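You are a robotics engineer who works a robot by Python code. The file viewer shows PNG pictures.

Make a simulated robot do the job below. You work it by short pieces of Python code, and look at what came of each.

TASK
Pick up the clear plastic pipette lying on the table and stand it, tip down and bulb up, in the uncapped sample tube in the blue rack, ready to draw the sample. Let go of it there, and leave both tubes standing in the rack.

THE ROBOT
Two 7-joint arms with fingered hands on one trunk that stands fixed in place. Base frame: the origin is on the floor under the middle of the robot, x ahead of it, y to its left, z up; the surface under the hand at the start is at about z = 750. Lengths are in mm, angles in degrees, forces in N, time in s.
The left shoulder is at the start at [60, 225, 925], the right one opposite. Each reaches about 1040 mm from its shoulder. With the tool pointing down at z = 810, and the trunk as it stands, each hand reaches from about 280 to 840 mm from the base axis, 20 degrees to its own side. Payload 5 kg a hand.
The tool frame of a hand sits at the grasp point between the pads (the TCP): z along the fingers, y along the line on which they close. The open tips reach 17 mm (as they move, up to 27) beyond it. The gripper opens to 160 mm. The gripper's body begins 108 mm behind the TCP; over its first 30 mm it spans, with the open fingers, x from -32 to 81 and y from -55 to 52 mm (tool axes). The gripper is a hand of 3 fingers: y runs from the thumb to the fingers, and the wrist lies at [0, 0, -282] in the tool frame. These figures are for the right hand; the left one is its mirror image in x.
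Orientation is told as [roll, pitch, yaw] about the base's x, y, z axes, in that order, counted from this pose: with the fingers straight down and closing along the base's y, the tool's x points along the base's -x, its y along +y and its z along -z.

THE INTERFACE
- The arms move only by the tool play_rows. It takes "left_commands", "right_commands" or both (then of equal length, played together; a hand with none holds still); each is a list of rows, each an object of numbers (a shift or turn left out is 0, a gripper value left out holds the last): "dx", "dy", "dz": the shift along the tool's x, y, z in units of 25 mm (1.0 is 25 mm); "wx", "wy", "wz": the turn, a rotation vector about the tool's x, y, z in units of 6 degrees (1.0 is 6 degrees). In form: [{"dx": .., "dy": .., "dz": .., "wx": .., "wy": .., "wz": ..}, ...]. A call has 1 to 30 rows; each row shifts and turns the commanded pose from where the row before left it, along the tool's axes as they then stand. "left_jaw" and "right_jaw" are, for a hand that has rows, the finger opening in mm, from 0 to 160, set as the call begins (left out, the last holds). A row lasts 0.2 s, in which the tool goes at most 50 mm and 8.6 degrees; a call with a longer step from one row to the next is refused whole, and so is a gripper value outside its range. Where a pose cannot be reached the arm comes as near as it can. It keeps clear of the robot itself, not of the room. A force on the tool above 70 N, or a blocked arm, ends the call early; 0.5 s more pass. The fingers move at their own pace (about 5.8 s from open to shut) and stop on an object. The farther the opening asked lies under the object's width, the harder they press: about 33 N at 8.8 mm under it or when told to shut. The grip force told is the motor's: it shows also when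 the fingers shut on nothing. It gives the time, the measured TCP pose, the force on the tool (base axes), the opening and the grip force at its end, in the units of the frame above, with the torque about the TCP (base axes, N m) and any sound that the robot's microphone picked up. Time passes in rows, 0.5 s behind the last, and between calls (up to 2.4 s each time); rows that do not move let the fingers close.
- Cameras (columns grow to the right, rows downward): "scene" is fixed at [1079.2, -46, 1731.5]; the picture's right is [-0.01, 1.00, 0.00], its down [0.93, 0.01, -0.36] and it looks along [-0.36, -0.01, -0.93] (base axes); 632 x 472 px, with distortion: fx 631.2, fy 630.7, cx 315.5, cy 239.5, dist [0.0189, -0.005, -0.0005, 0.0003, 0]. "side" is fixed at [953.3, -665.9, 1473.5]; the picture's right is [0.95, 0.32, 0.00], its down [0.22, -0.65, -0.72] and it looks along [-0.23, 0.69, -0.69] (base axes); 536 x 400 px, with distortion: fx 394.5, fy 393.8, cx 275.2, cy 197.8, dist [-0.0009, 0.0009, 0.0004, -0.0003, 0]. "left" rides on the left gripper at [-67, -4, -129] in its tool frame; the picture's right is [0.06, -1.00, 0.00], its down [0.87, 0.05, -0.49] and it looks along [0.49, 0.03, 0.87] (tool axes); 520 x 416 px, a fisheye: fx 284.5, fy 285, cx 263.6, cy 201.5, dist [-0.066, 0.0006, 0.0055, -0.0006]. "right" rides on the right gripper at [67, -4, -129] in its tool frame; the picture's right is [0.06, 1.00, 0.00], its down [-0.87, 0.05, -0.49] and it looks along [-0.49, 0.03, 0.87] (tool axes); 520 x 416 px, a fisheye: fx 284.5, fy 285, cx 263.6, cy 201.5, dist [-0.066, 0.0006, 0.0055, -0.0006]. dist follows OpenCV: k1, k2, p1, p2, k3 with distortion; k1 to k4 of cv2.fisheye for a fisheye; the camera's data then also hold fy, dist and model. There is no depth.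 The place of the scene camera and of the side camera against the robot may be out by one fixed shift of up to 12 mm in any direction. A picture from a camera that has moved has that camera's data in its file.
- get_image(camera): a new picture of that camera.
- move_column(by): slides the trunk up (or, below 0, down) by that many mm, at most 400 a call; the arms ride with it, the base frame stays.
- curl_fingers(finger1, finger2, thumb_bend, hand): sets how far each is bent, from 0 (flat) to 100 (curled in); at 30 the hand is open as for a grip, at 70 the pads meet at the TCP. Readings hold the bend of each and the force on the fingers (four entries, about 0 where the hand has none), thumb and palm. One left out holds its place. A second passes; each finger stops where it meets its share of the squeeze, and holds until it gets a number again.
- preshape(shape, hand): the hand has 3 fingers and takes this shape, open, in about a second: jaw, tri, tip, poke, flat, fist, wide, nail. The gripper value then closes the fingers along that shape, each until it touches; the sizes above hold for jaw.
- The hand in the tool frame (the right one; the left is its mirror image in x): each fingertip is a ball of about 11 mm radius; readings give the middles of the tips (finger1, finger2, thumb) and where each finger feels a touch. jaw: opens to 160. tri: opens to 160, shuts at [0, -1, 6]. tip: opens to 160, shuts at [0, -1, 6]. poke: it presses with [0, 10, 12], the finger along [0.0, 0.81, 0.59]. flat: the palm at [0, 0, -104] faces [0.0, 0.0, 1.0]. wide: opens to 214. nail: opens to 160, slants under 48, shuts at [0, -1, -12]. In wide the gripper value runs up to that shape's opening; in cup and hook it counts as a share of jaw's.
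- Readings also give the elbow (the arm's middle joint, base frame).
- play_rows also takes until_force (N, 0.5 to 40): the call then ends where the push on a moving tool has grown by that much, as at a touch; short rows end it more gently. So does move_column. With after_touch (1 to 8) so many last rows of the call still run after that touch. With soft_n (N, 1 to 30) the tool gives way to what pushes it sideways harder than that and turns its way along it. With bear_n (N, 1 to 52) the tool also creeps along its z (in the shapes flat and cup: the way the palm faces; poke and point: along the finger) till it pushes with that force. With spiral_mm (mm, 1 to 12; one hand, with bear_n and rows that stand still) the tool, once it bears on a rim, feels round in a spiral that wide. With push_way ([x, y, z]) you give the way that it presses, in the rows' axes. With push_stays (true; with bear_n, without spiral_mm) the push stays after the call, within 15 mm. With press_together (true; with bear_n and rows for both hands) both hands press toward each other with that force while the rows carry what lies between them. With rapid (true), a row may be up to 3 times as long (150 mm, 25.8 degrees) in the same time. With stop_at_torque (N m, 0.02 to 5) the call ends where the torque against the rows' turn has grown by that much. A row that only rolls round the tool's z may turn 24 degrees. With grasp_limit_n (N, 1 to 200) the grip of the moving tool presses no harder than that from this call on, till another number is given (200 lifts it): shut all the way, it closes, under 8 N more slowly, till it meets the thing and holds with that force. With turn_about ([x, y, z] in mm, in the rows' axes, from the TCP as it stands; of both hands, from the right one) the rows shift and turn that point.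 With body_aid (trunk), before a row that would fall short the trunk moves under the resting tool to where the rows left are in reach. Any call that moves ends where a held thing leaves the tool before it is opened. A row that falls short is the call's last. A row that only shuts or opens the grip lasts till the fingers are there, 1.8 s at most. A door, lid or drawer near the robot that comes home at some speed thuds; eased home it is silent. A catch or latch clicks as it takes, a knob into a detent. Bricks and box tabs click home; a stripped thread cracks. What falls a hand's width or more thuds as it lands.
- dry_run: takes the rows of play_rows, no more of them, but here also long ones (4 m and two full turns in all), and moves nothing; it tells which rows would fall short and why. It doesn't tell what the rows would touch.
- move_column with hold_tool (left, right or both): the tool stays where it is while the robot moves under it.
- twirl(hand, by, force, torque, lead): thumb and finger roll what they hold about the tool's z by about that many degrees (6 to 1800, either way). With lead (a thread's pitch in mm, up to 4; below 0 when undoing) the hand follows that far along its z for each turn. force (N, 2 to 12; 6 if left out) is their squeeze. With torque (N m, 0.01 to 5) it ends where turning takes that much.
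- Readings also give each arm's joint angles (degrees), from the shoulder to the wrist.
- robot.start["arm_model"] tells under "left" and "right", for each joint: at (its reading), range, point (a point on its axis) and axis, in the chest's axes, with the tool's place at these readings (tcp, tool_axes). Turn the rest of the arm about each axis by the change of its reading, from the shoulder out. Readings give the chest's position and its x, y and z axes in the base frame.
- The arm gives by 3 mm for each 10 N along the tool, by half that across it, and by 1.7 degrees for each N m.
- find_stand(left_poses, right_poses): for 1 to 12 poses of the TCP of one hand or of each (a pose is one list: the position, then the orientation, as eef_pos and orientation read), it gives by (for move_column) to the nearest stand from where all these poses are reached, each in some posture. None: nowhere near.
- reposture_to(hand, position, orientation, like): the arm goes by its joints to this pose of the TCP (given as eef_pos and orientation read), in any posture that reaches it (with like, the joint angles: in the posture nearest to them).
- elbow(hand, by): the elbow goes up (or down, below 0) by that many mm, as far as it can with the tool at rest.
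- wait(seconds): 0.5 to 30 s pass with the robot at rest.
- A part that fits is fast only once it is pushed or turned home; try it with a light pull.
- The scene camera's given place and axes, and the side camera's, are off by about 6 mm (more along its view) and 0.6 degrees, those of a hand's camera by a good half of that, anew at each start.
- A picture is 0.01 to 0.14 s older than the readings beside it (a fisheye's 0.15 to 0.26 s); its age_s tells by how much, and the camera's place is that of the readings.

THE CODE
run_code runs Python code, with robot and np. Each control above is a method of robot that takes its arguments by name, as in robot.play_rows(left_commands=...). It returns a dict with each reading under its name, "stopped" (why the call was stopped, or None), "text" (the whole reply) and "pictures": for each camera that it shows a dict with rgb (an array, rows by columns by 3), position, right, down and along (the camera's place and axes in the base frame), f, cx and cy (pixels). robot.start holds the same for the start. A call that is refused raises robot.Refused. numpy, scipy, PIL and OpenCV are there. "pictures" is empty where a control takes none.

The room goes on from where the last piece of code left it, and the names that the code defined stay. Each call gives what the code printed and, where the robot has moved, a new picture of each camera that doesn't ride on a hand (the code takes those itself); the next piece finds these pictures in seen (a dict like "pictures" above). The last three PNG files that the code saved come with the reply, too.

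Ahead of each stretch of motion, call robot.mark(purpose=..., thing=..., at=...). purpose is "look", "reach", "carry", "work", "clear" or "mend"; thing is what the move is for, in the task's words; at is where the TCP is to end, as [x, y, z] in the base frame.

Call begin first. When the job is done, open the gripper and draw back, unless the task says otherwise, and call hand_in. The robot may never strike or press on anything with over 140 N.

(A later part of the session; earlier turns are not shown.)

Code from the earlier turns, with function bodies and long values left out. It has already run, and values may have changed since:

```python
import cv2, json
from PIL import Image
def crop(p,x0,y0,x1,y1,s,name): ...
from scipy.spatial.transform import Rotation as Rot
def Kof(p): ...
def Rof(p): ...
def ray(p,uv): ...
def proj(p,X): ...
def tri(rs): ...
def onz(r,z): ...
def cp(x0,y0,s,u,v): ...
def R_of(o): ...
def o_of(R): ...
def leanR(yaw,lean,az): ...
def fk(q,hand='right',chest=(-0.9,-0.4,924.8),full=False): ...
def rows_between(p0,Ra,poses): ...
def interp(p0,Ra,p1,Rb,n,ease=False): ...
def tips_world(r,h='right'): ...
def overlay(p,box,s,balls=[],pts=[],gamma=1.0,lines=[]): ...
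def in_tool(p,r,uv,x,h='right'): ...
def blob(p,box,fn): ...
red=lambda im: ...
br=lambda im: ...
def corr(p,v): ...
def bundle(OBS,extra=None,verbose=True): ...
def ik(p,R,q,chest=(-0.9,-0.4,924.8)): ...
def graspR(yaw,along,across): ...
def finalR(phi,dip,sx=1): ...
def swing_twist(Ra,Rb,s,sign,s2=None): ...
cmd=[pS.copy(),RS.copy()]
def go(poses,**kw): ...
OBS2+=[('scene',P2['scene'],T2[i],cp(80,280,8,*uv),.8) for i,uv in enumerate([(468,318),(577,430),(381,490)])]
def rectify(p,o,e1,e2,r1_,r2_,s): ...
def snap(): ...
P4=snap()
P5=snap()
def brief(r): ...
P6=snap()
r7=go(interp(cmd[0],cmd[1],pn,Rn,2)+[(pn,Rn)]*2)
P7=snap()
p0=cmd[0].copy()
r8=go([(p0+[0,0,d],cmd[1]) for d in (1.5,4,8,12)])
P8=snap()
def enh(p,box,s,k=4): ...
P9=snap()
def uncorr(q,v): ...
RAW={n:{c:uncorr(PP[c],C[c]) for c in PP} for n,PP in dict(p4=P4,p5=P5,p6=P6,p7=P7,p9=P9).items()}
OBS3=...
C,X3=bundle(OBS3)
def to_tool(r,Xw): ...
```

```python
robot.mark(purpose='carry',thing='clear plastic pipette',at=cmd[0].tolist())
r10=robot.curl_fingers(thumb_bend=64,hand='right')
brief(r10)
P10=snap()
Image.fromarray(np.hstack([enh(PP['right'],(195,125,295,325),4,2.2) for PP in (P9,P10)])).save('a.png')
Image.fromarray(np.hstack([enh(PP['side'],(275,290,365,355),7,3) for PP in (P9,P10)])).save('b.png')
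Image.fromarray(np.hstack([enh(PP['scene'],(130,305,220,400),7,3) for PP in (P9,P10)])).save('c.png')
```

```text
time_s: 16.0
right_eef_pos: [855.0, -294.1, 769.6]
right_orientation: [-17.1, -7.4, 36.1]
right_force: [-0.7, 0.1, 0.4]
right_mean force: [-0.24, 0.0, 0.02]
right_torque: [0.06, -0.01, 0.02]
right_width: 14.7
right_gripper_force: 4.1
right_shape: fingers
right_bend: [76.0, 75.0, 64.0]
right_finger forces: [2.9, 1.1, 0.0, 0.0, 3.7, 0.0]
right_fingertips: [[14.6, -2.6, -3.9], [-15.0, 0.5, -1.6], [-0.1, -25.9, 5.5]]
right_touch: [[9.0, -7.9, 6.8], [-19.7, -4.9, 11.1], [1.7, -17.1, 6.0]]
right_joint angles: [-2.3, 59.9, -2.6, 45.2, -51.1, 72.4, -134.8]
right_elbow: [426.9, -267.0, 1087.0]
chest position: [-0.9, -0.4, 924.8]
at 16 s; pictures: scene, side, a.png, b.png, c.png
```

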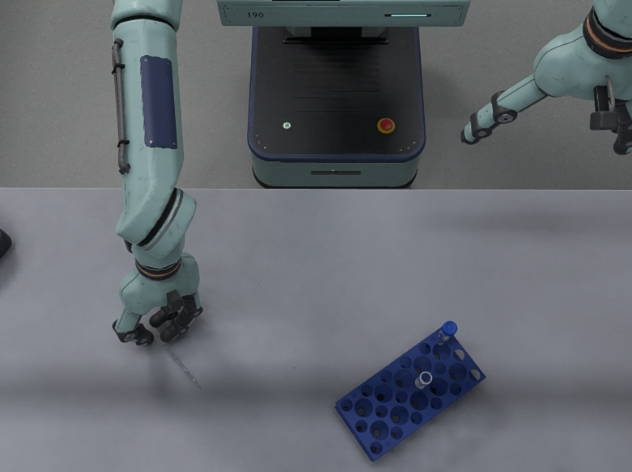

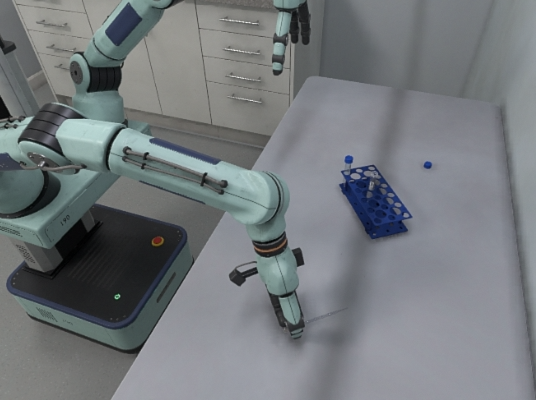

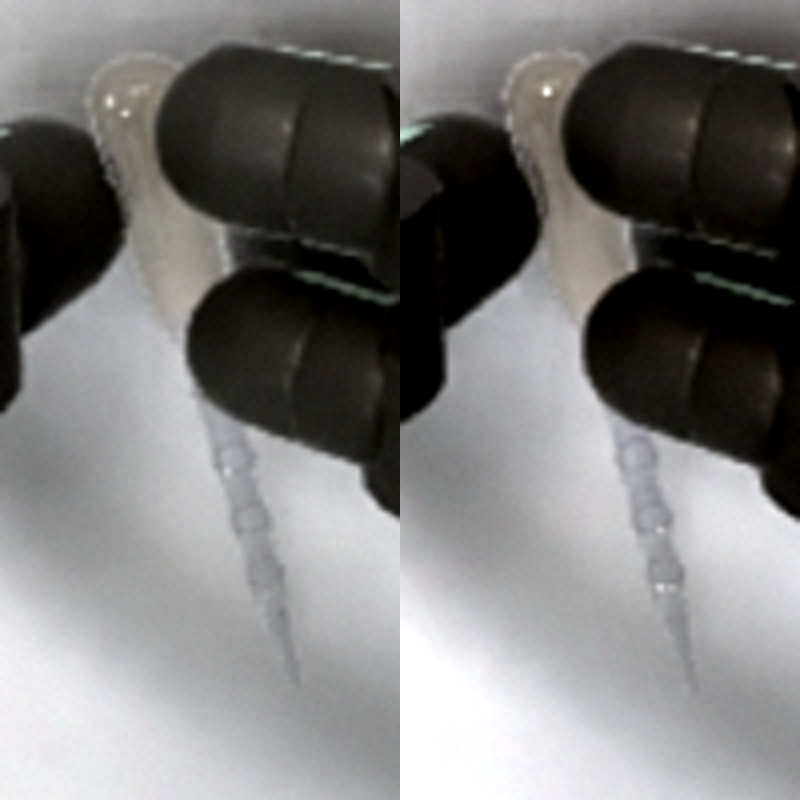

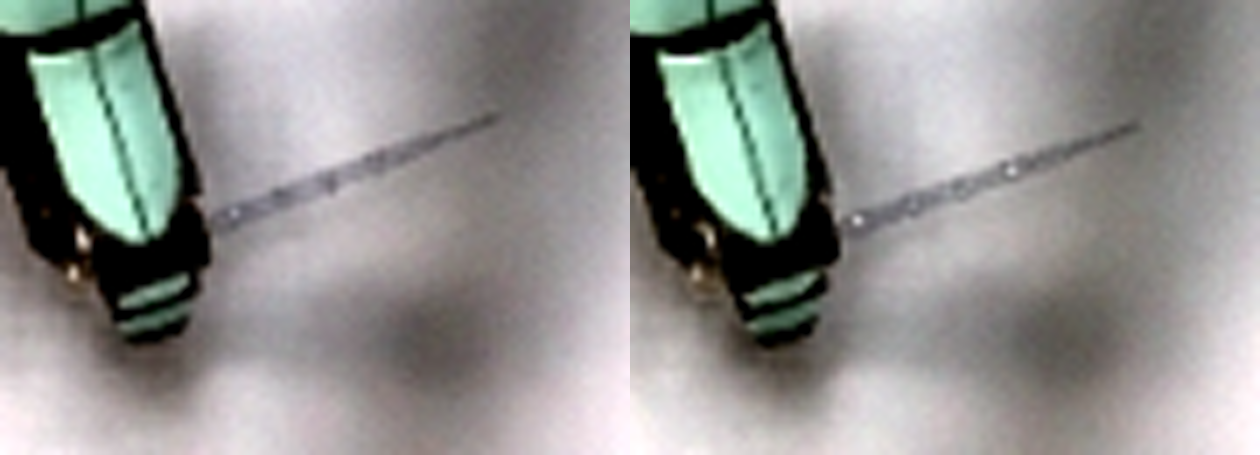

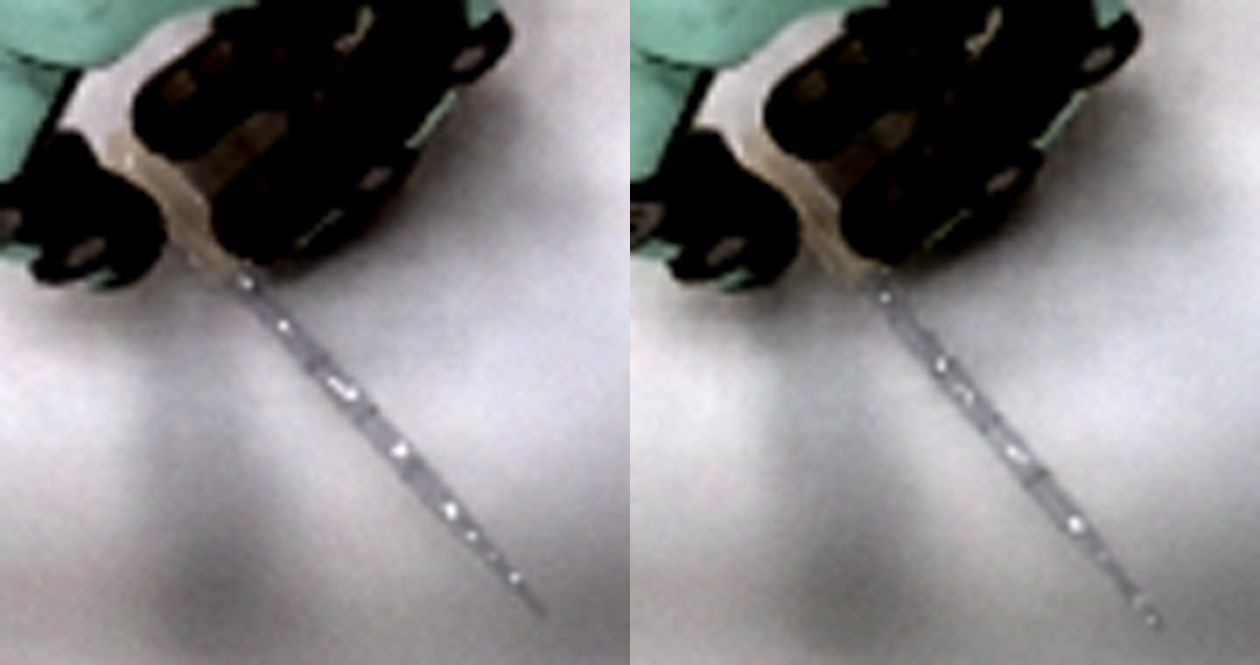

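```python
p0=cmd[0].copy()
robot.mark(purpose='carry',thing='clear plastic pipette',at=(p0+[0,0,28]).tolist())
r11=go([(p0+[0,0,d],cmd[1]) for d in (4,11,20,28)])
brief(r11)
P11=snap()
Image.fromarray(np.hstack([enh(PP['right'],(195,125,295,325),4,2.2) for PP in (P10,P11)])).save('a.png')
Image.fromarray(np.hstack([enh(PP['side'],(275,280,365,355),7,3) for PP in (P10,P11)])).save('b.png')
Image.fromarray(np.hstack([enh(PP['scene'],(125,305,215,400),7,3) for PP in (P10,P11)])).save('c.png')
```

```text
time_s: 17.2
right_eef_pos: [855.1, -295.0, 796.3]
right_orientation: [-17.1, -7.4, 36.1]
right_force: [-0.9, -0.4, -0.1]
right_torque: [-0.01, 0.02, 0.01]
right_width: 14.7
right_gripper_force: 4.1
right_shape: fingers
right_bend: [76.0, 75.0, 64.0]
right_finger forces: [2.8, 1.0, 0.0, 0.1, 3.6, 0.0]
right_fingertips: [[14.6, -2.6, -3.9], [-14.5, 0.3, 0.0], [-0.1, -25.9, 5.5]]
right_touch: [[9.3, -9.6, 6.1], [-11.8, -5.6, 10.3], [1.8, -16.4, 5.7]]
right_joint angles: [-3.1, 59.2, -2.9, 42.5, -51.4, 76.4, -137.7]
right_elbow: [422.7, -268.2, 1093.8]
right joints allow a turn about the tool's z of: [340.0, -30.0]
chest position: [-0.9, -0.4, 924.8]
at 17 s; pictures: scene, side, a.png, b.png, c.png
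```

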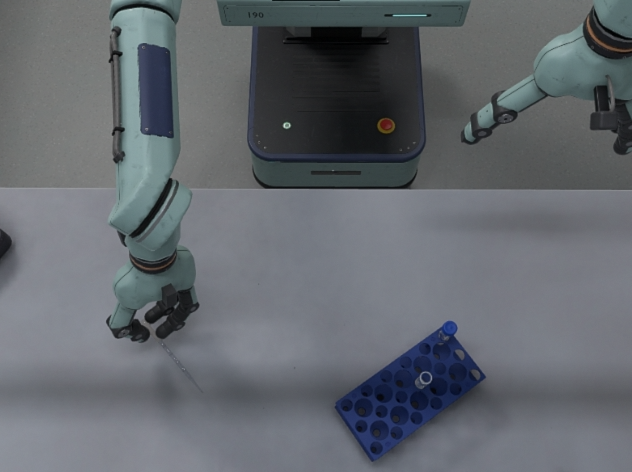

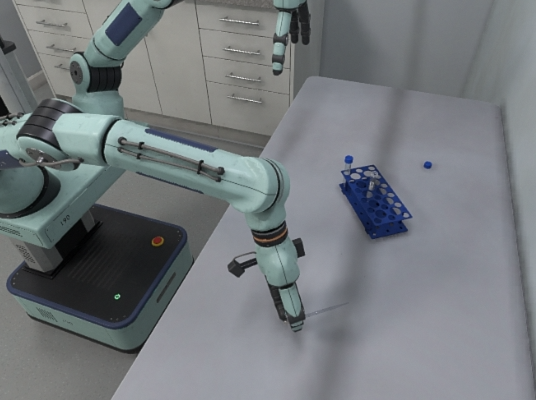

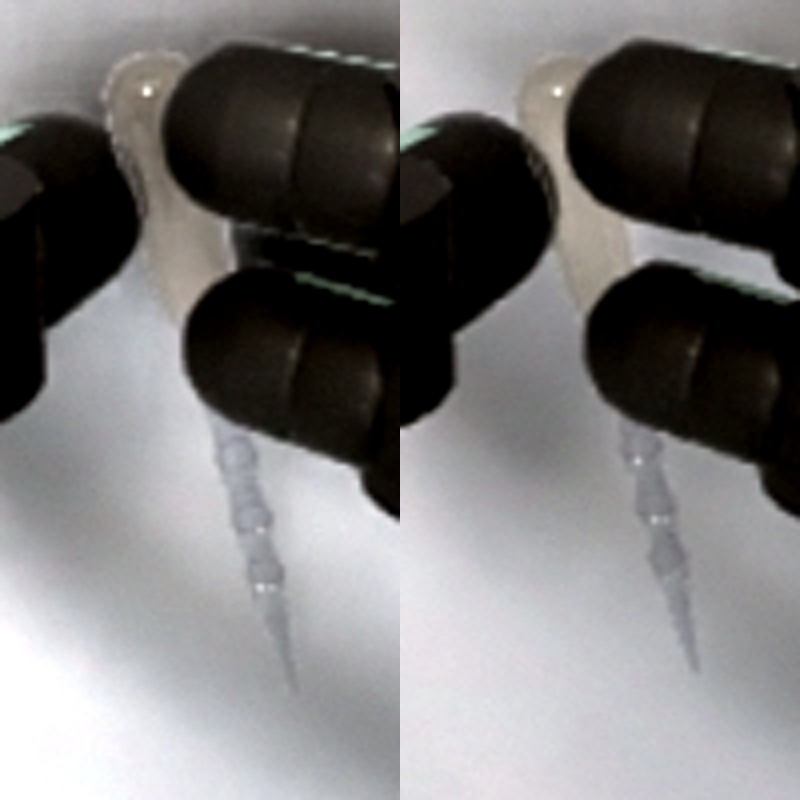

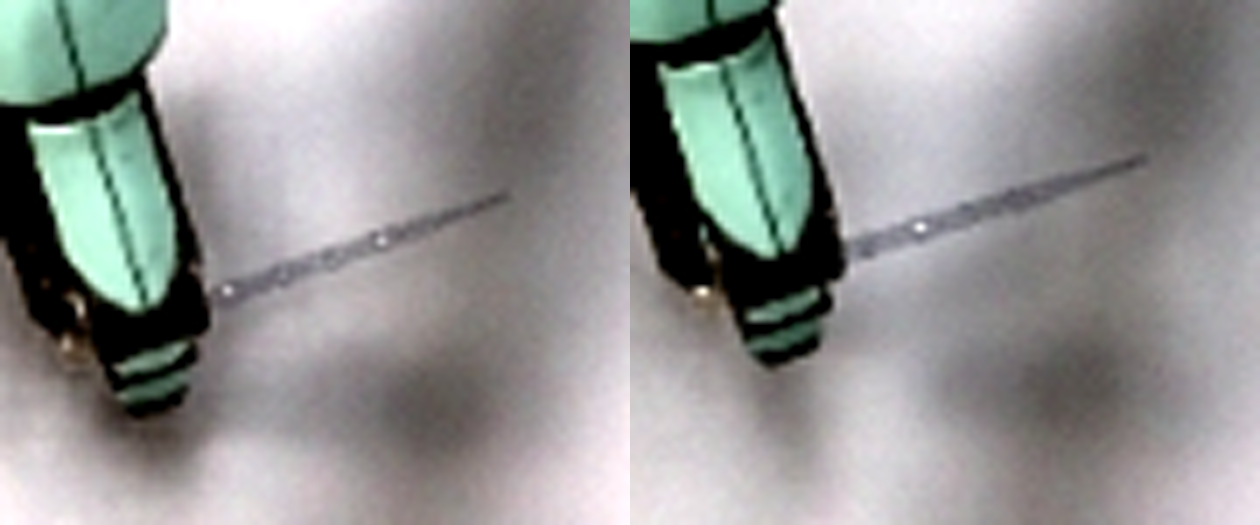

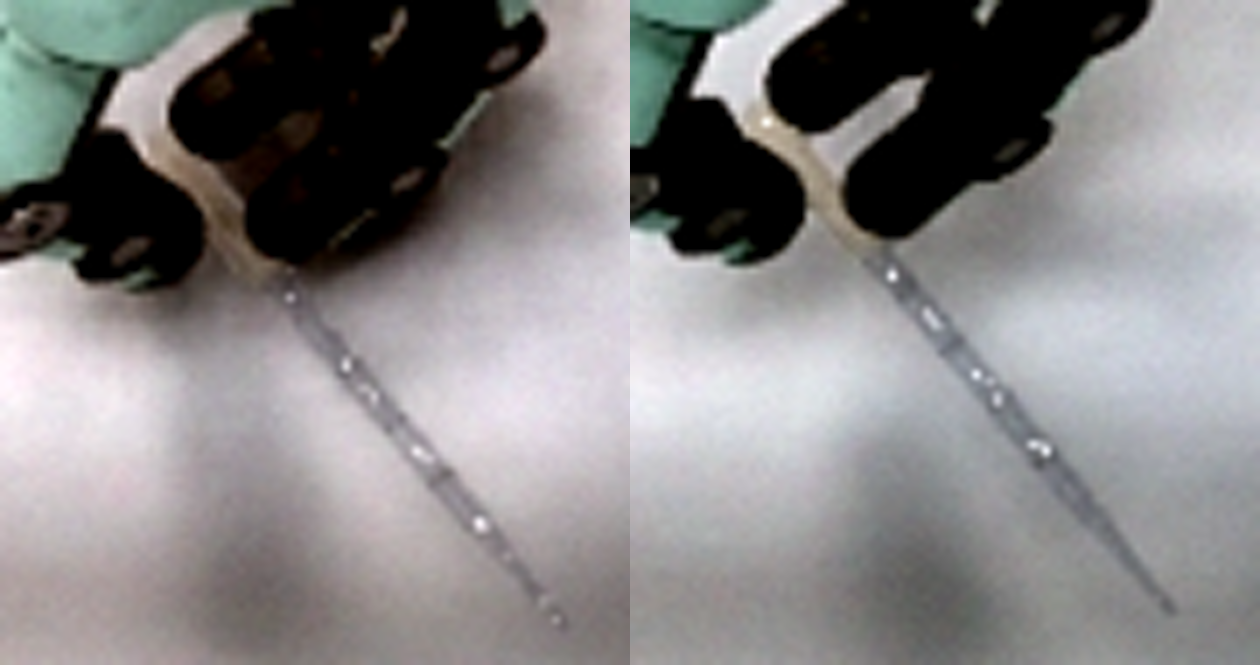

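```python
P12=snap()
Image.fromarray(np.hstack([enh(PP['right'],(195,125,295,325),5,2.2) for PP in (P11,P12)])).save('a.png')
Image.fromarray(np.hstack([enh(PP['side'],(275,280,365,355),7,3) for PP in (P11,P12)])).save('b.png')
T,e=tri([ray(P11['right'],cp(195,125,4,298,674)),ray(P11['side'],cp(275,280,7,519,157)),ray(P11['scene'],cp(125,305,7,547,615))])
ps=P11['side'];o2,d1=ray(ps,cp(275,280,7,220,253));_,d2=ray(ps,cp(275,280,7,519,157));nn=np.cross(d1,d2)
o,d=ray(P11['right'],cp(195,125,4,162,100));Bc=o+d*((T-o)@nn)/(d@nn)
print(T,e,Bc,np.linalg.norm(T-Bc)+5.8)
tipT=to_tool(r11,T);capT=to_tool(r11,Bc);axT=(tipT-capT)/np.linalg.norm(tipT-capT);print(tipT,capT,axT)
```

```text
[ 955.28 -221.89  776.16] [np.float64(0.1), np.float64(0.4), np.float64(0.3)] [ 852.29 -316.38  797.51] 147.18639696035402
[-120.39   10.61   34.35] [ 14.58 -15.84   1.61] [-0.95  0.19  0.23]
at 17 s; pictures: a.png, b.png
```

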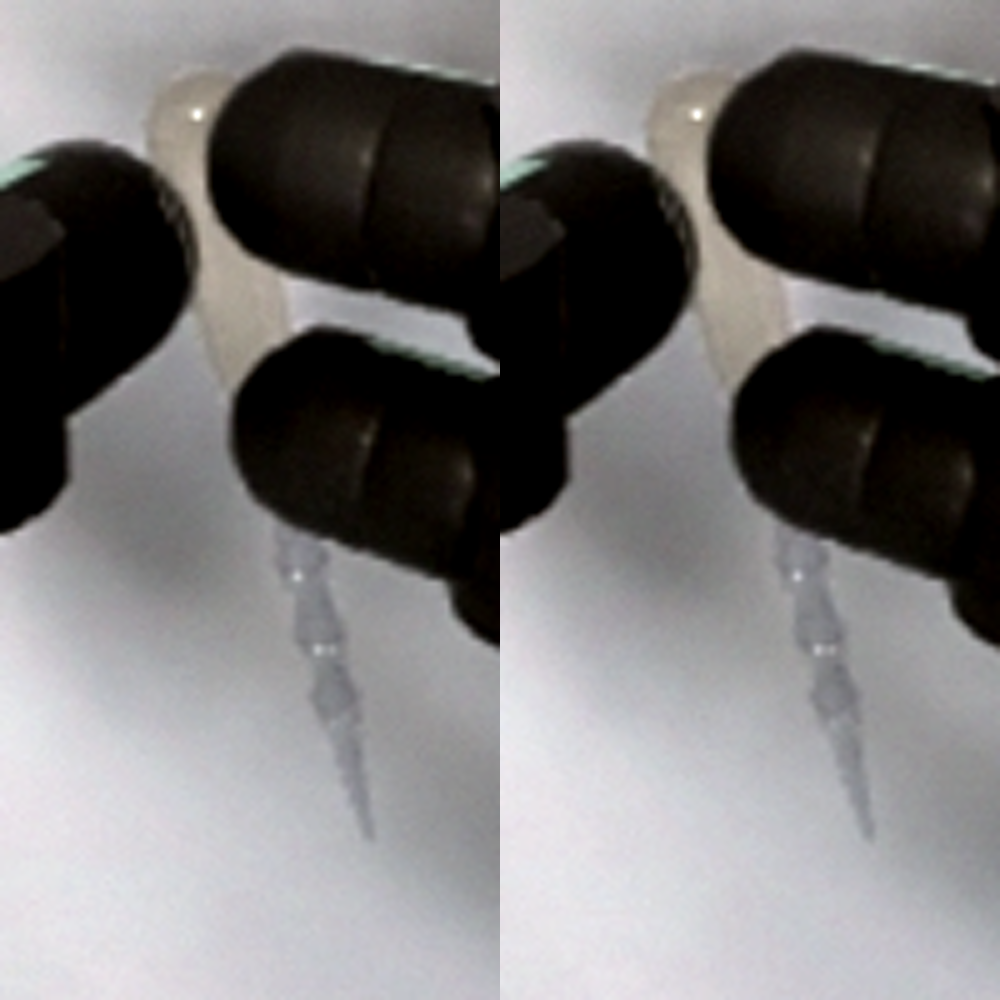

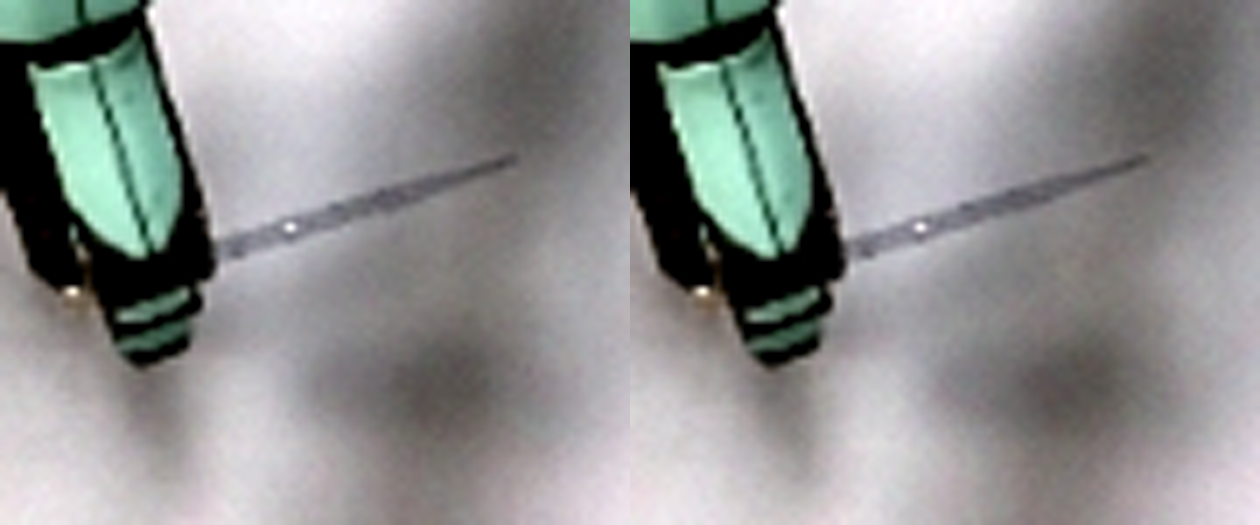

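```python
def uprightR(axT,phi):
    n=np.array([0,0,1.])-axT*axT[2];n/=np.linalg.norm(n)
    a=np.radians(phi);nw=np.array([np.cos(a),np.sin(a),0]);dn=np.array([0,0,-1.])
    return np.array([dn,nw,np.cross(dn,nw)]).T@np.array([axT,n,np.cross(axT,n)])
M=X3['mouth'].copy()
Rf=uprightR(axT,43);pf=M+[0,0,22]-Rf@tipT
print(pf,o_of(Rf),swing_twist(cmd[1],Rf,1,1)[1])
wv=np.r_[0.25,0.5,0.75,np.ones(23),0.85,0.65,0.45,0.2];ss=np.cumsum(wv)/wv.sum()
p0=cmd[0].copy();c1=p0+[-15,15,150];c2=pf+[-40,-170,15]
path=[((1-s)**3*p0+3*s*(1-s)**2*c1+3*s*s*(1-s)*c2+s**3*pf,swing_twist(cmd[1],Rf,s,1)[0]) for s in ss]
rows=rows_between(cmd[0],cmd[1],path)
print(max(6*np.linalg.norm([r['wx'],r['wy'],r['wz']]) for r in rows),max(25*np.linalg.norm([r['dx'],r['dy'],r['dz']]) for r in rows))
q=np.array(r11['right_joint angles'])
for i,(p,R) in enumerate(path+[(pf-[0,0,d],Rf) for d in (30,60,90,120)]):
    q,e=ik(p,R,q)
    if i%3==0:print(i,p.round(),(p+R@tipT).round(),q.round(),round(e,1))
print(robot.dry_run(right_commands=rows)['text'])
print(robot.dry_run(right_commands=rows_between(cmd[0],cmd[1],path[1::2]+[(pf-[0,0,d],Rf) for d in (30,60,90,120)]))['text'])
```

```text
[947.35  88.94 999.89] [ -38.94   72.68 -177.25] 196.96219473250238
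7.874421078779779 20.224379229647813
0 [ 855. -293.  803.] [ 957. -222.  785.] [  -3.   59.   -3.   43.  -51.   76. -136.] 0.0
3 [ 853. -284.  839.] [ 970. -239.  842.] [  -3.   52.   -2.   50.  -46.   70. -119.] 0.0
6 [ 855. -263.  881.] [ 979. -259.  903.] [ -3.  47.  -0.  54. -39.  63. -97.] 0.0
9 [ 862. -230.  917.] [ 979. -269.  941.] [ -3.  44.   1.  57. -31.  57. -76.] 0.0
12 [ 873. -189.  946.] [ 974. -263.  954.] [ -3.  42.   3.  59. -23.  51. -55.] 0.0
15 [ 886. -141.  970.] [ 967. -234.  947.] [ -4.  43.   5.  60. -15.  44. -35.] 0.0
18 [901. -87. 987.] [ 960. -181.  926.] [ -5.  44.   7.  60.  -6.  37. -16.] 0.0
21 [917. -31. 997.] [ 954. -103.  902.] [-5. 48. 10. 59.  5. 29. -0.] 0.0
24 [ 932.   28. 1002.] [949.  -7. 882.] [-5. 53. 14. 57. 19. 22. 11.] 0.0
27 [ 944.   76. 1001.] [944.  79. 875.] [-5. 58. 19. 53. 32. 19. 15.] 0.0
30 [947.  89. 970.] [943. 102. 845.] [-3. 62. 23. 54. 42. 16.  7.] 0.0
33 [947.  89. 880.] [943. 102. 755.] [  3.  69.  31.  57.  63.  11. -22.] 0.1
every row is in reach
right fingertips at the last pose, as now bent (base frame): [[948.0, 87.0, 1016.0], [944.0, 87.0, 986.0], [936.0, 111.0, 1004.0]]
every row is in reach
right fingertips at the last pose, as now bent (base frame): [[947.0, 87.0, 896.0], [943.0, 88.0, 866.0], [935.0, 111.0, 884.0]]
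at 17 s; pictures: scene, side
```

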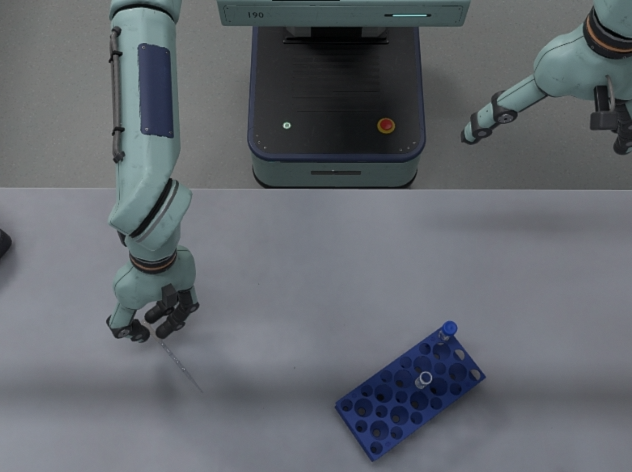

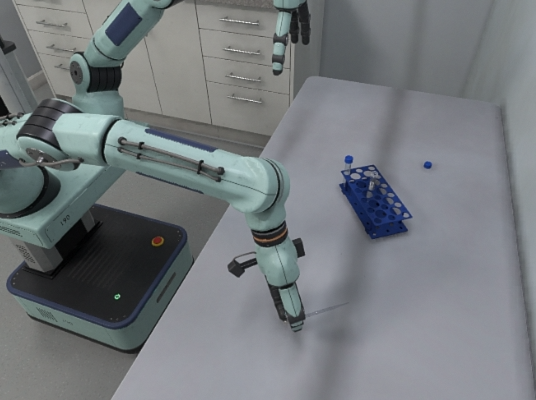

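```python
Rf=uprightR(axT,48);pf=M+[0,0,22]-Rf@tipT
c2=pf+[-40,-170,15]
path=[((1-s)**3*p0+3*s*(1-s)**2*c1+3*s*s*(1-s)*c2+s**3*pf,swing_twist(cmd[1],Rf,s,1)[0]) for s in ss]
t=robot.dry_run(right_commands=rows_between(cmd[0],cmd[1],path[1::2]+[(pf-[0,0,d],Rf) for d in (30,60,90,120)]))['text'];print(t)
assert t.startswith('every row')
robot.mark(purpose='carry',thing='clear plastic pipette',at=pf.tolist())
r13=go(path);brief(r13)
P13=snap()
Image.fromarray(overlay(P13['right'],(170,110,370,400),4,gamma=.7)).save('a.png')
Image.fromarray(overlay(P13['side'],(325,95,425,215),9,gamma=.8)).save('b.png')
Image.fromarray(overlay(P13['scene'],(370,320,490,430),8,gamma=.7)).save('c.png')
```

```text
every row is in reach
right fingertips at the last pose, as now bent (base frame): [[949.0, 88.0, 896.0], [944.0, 87.0, 866.0], [935.0, 110.0, 884.0]]
time_s: 19.5
right_eef_pos: [861.2, -230.6, 915.4]
right_orientation: [21.7, -22.9, -27.3]
right_force: [-0.5, 0.3, -0.4]
right_torque: [0.01, -0.02, -0.03]
right_width: 11.5
right_gripper_force: 0.0
right_shape: fingers
right_bend: [77.0, 75.0, 65.0]
right_finger forces: [0.1, 0.1, 0.0, 0.0, 0.1, 0.0]
right_fingertips: [[15.4, -3.9, -4.9], [-14.8, -0.5, -1.4], [0.0, -23.2, 4.1]]
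right_joint angles: [-2.0, 44.6, 1.4, 55.2, -29.4, 60.4, -80.3]
right_elbow: [369.6, -301.8, 1170.8]
right joints allow a turn about the tool's z of: [290.0, -100.0]
chest position: [-0.9, -0.3, 924.8]
heard: thud, thud, thud
stopped in row 11 (right hand): the held thing left the tool; the commanded pose is now the measured one
at 20 s; pictures: scene, side, a.png, b.png, c.png
```

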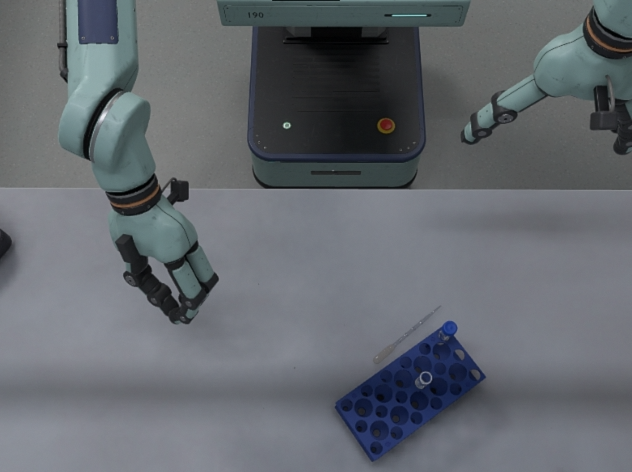

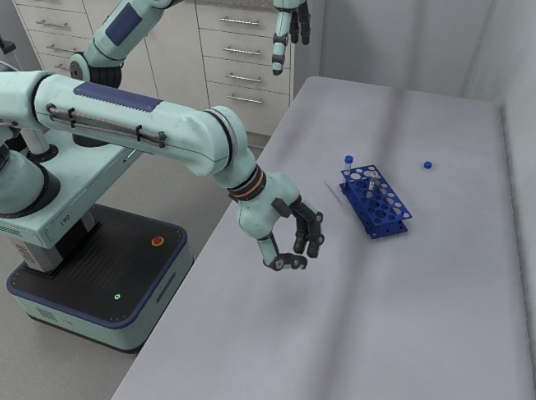

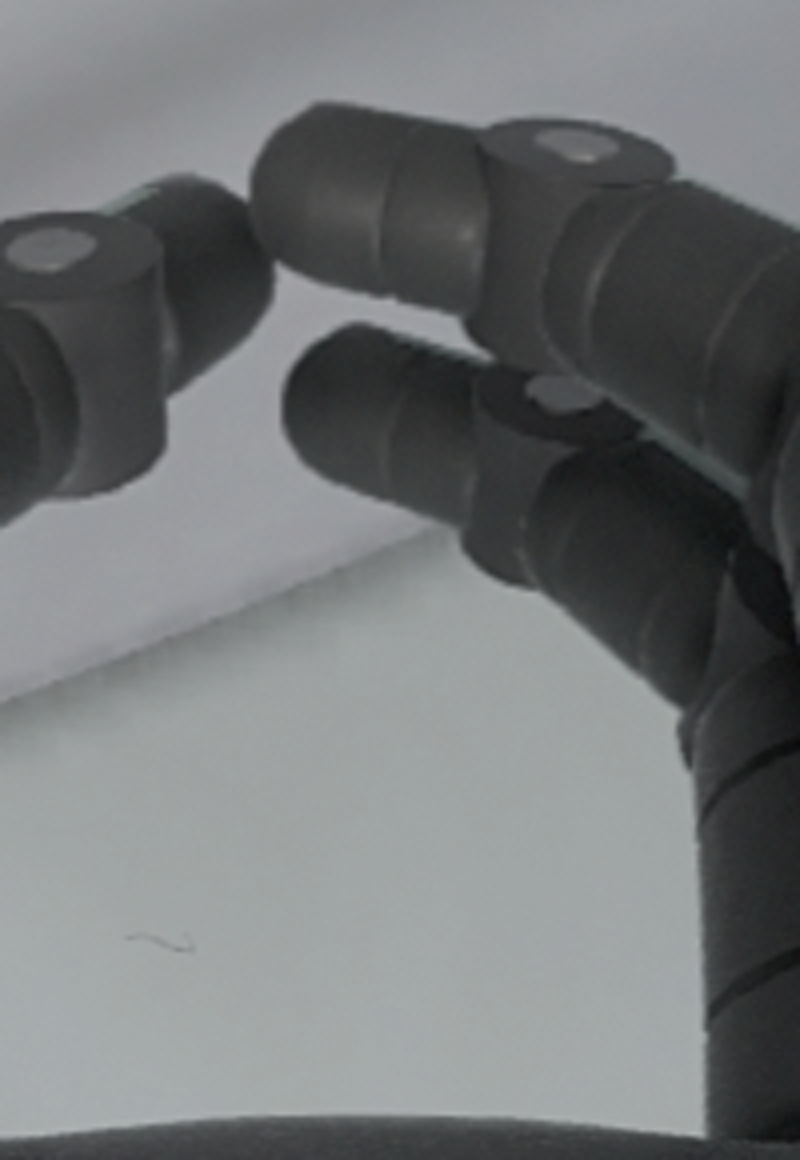

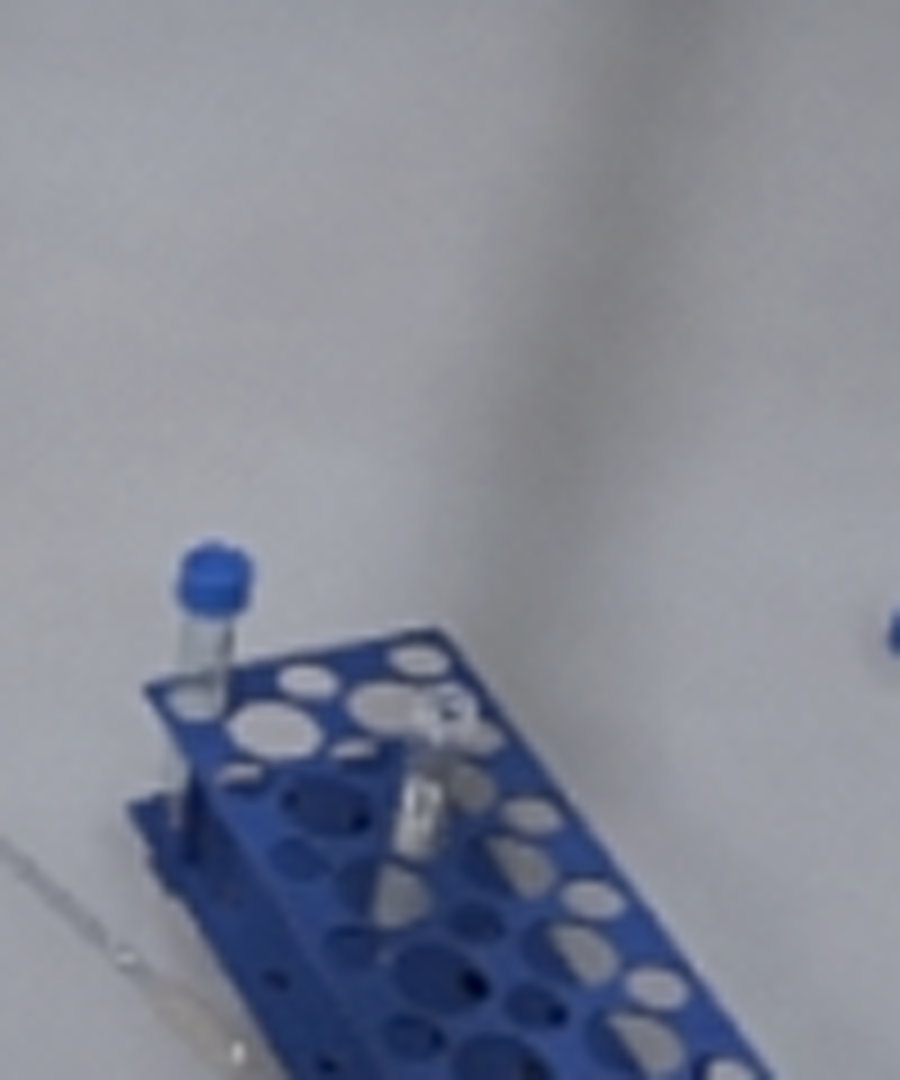

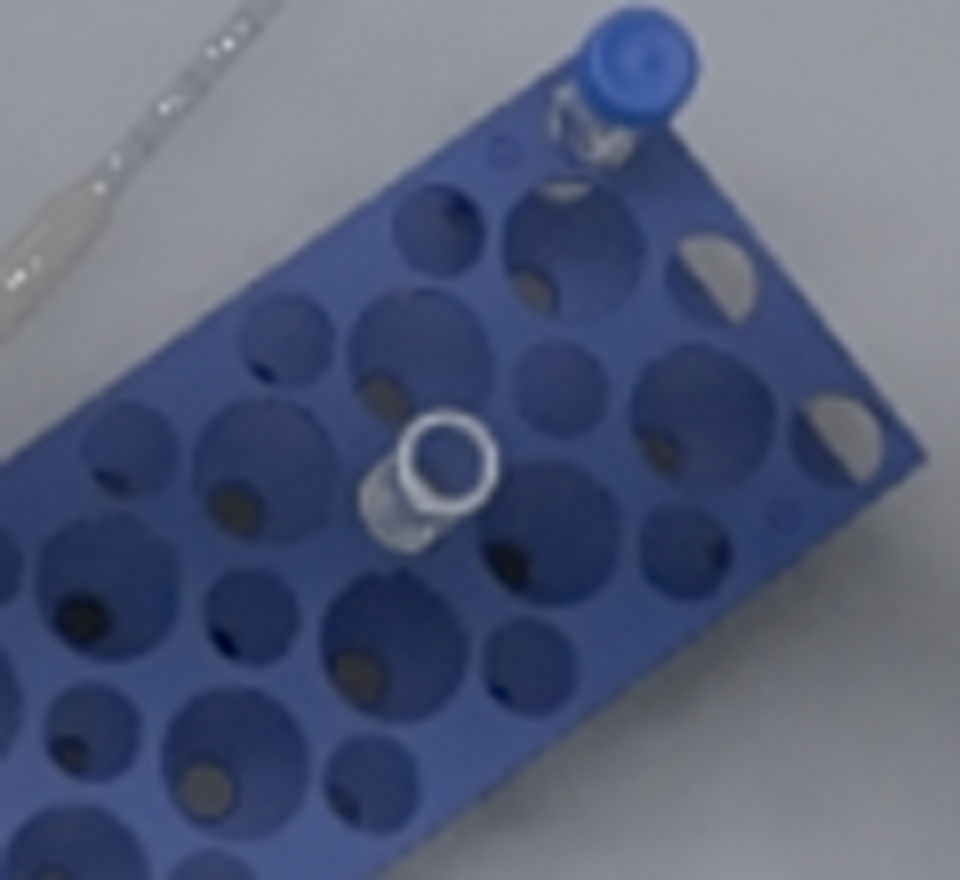

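```python
P14=snap()
Image.fromarray(overlay(P14['scene'],(320,280,500,470),5,gamma=.8)).save('a.png')
Image.fromarray(overlay(P14['side'],(300,140,430,250),8,gamma=.8)).save('b.png')
Image.fromarray(overlay(P14['right'],(0,0,520,416),2,gamma=.8)).save('c.png')
```

```text
at 20 s; pictures: a.png, b.png, c.png
```

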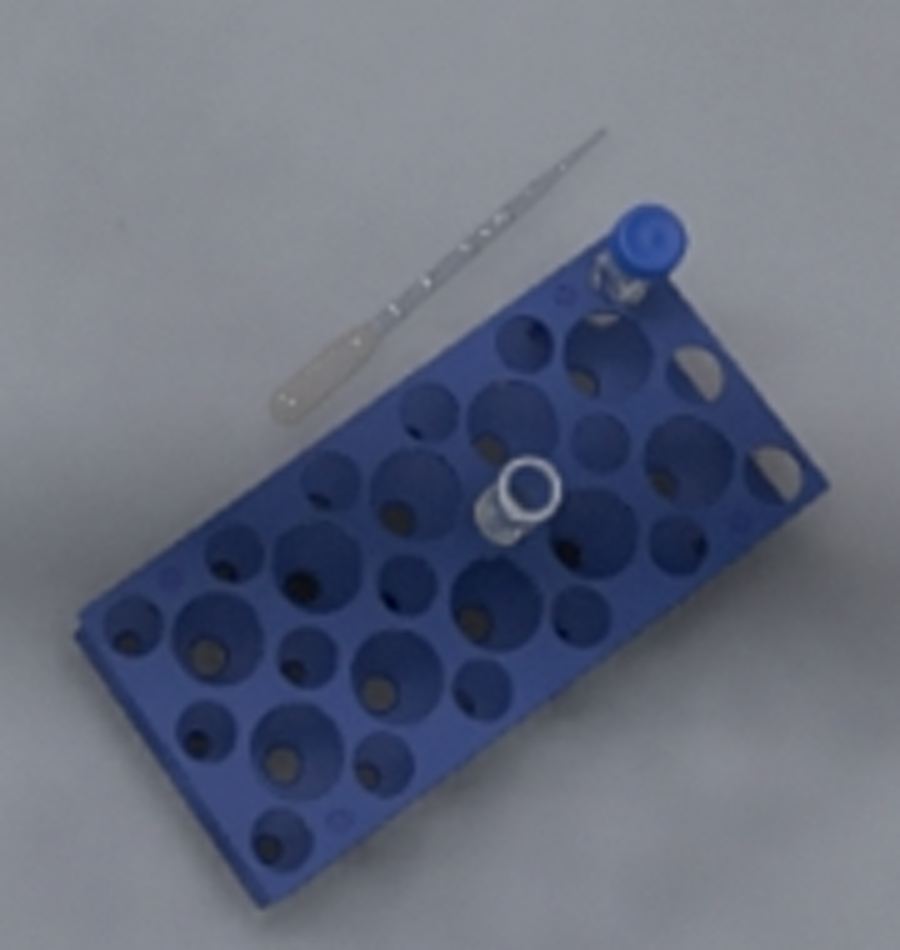

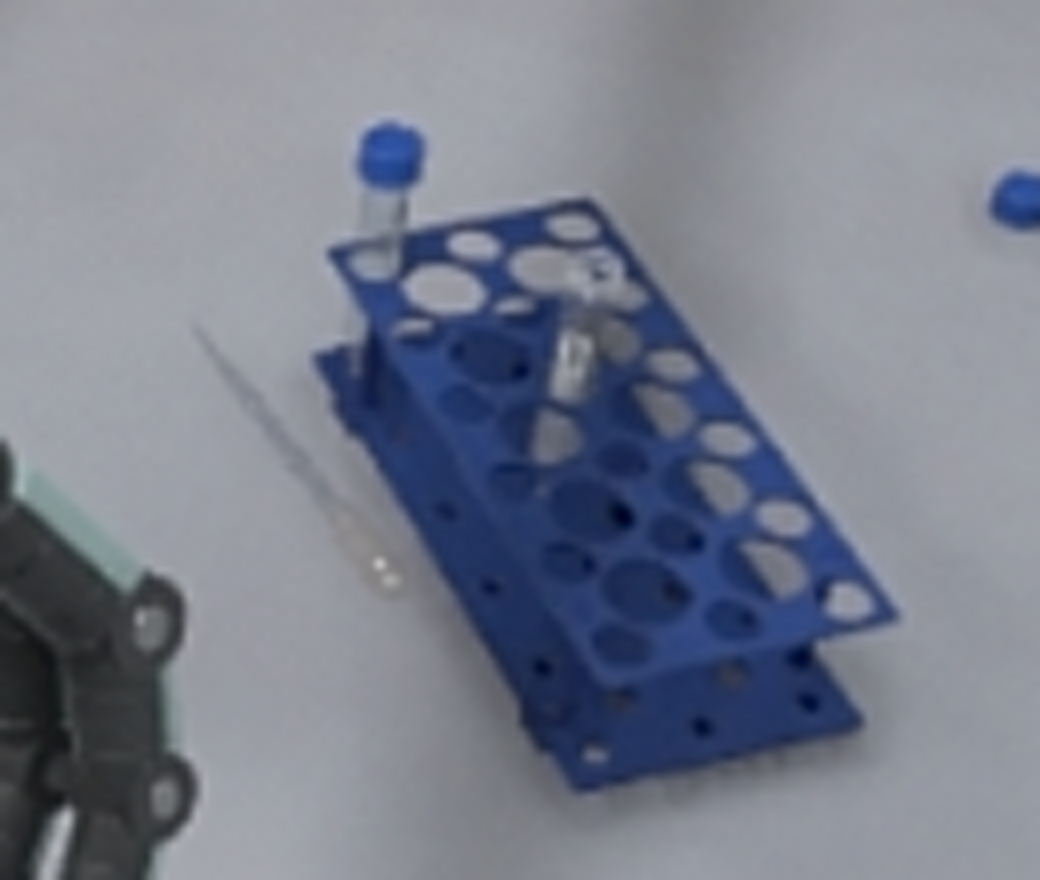

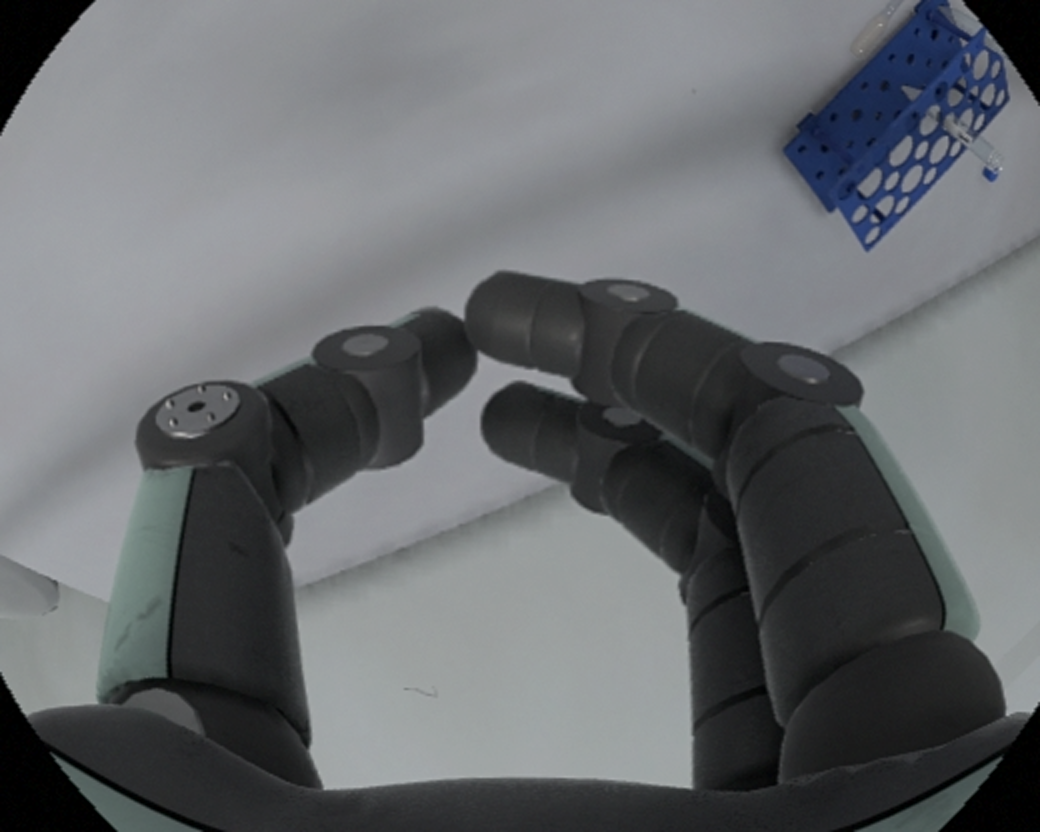

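```python
P15=snap()
Image.fromarray(np.hstack([enh(PP['scene'],(365,295,450,370),5,3) for PP in (P13,P14,P15)])).save('a.png')
Image.fromarray(overlay(P15['right'],(385,0,520,135),8,gamma=.6)).save('b.png')
def two(sc,sd): return tri([ray(P14['scene'],cp(320,280,5,*sc)),ray(P14['side'],cp(300,140,8,*sd))])
be,e=two((274,417),(398,596));print(be,e)
tp,e=two((607,129),(192,323));print(tp,e,np.linalg.norm(tp-be))
c4=X3['c1']+X3['c3']-X3['c2'];print('c4',c4,onz(ray(P14['side'],cp(300,140,8,327,250)),805.8))
ed=(c4-X3['c1']);ed/=np.linalg.norm(ed);en=np.cross([0,0,1],ed);print(ed,en)
b1_,e=two((74,634),(577,793));print('base corner',b1_,e,(b1_-c4)@en)
print([( (x-X3['c1'])@ed,(x-c4)@en) for x in (be,tp,M,X3['cap'])])
u2=(tp-be)/np.linalg.norm(tp-be);print(np.degrees(np.arctan2(u2[1],u2[0])))
for s in (21,60,100,147):
    x=be+u2*s;print(s,x,np.linalg.norm(x[:2]-[59,-225]),np.linalg.norm(x[:2]-[59,225]))
```

```text
[906.29  39.58 758.14] [np.float64(0.1), np.float64(0.1)]
[811.89 150.35 754.43] [np.float64(0.2), np.float64(0.2)] 145.5825851077173
c4 [855.12 145.12 805.65] [855.88 142.23 805.8 ]
[-0.57  0.82 -0.  ] [-0.82 -0.57  0.  ]
base corner [972.7  -23.23 757.8 ] [np.float64(0.3), np.float64(0.3)] 0.04864031156583843
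[(np.float64(89.42104080864786), np.float64(18.51221027861935)), (np.float64(234.28990213286448), np.float64(32.44114111747301)), (np.float64(119.72118889813918), np.float64(-47.16973498395678)), (np.float64(192.41060315456517), np.float64(-10.981518188580733))]
130.43680572529888
21 [892.67  55.56 757.6 ] 879.6120068723869 850.7140847824115
60 [867.38  85.23 756.61] 865.8666510848981 820.3752175875849
100 [841.45 115.67 755.59] 853.3906505187509 790.0471652635308
147 [810.97 151.43 754.4 ] 840.9273731761444 755.5612038864169
at 20 s; pictures: a.png, b.png
```

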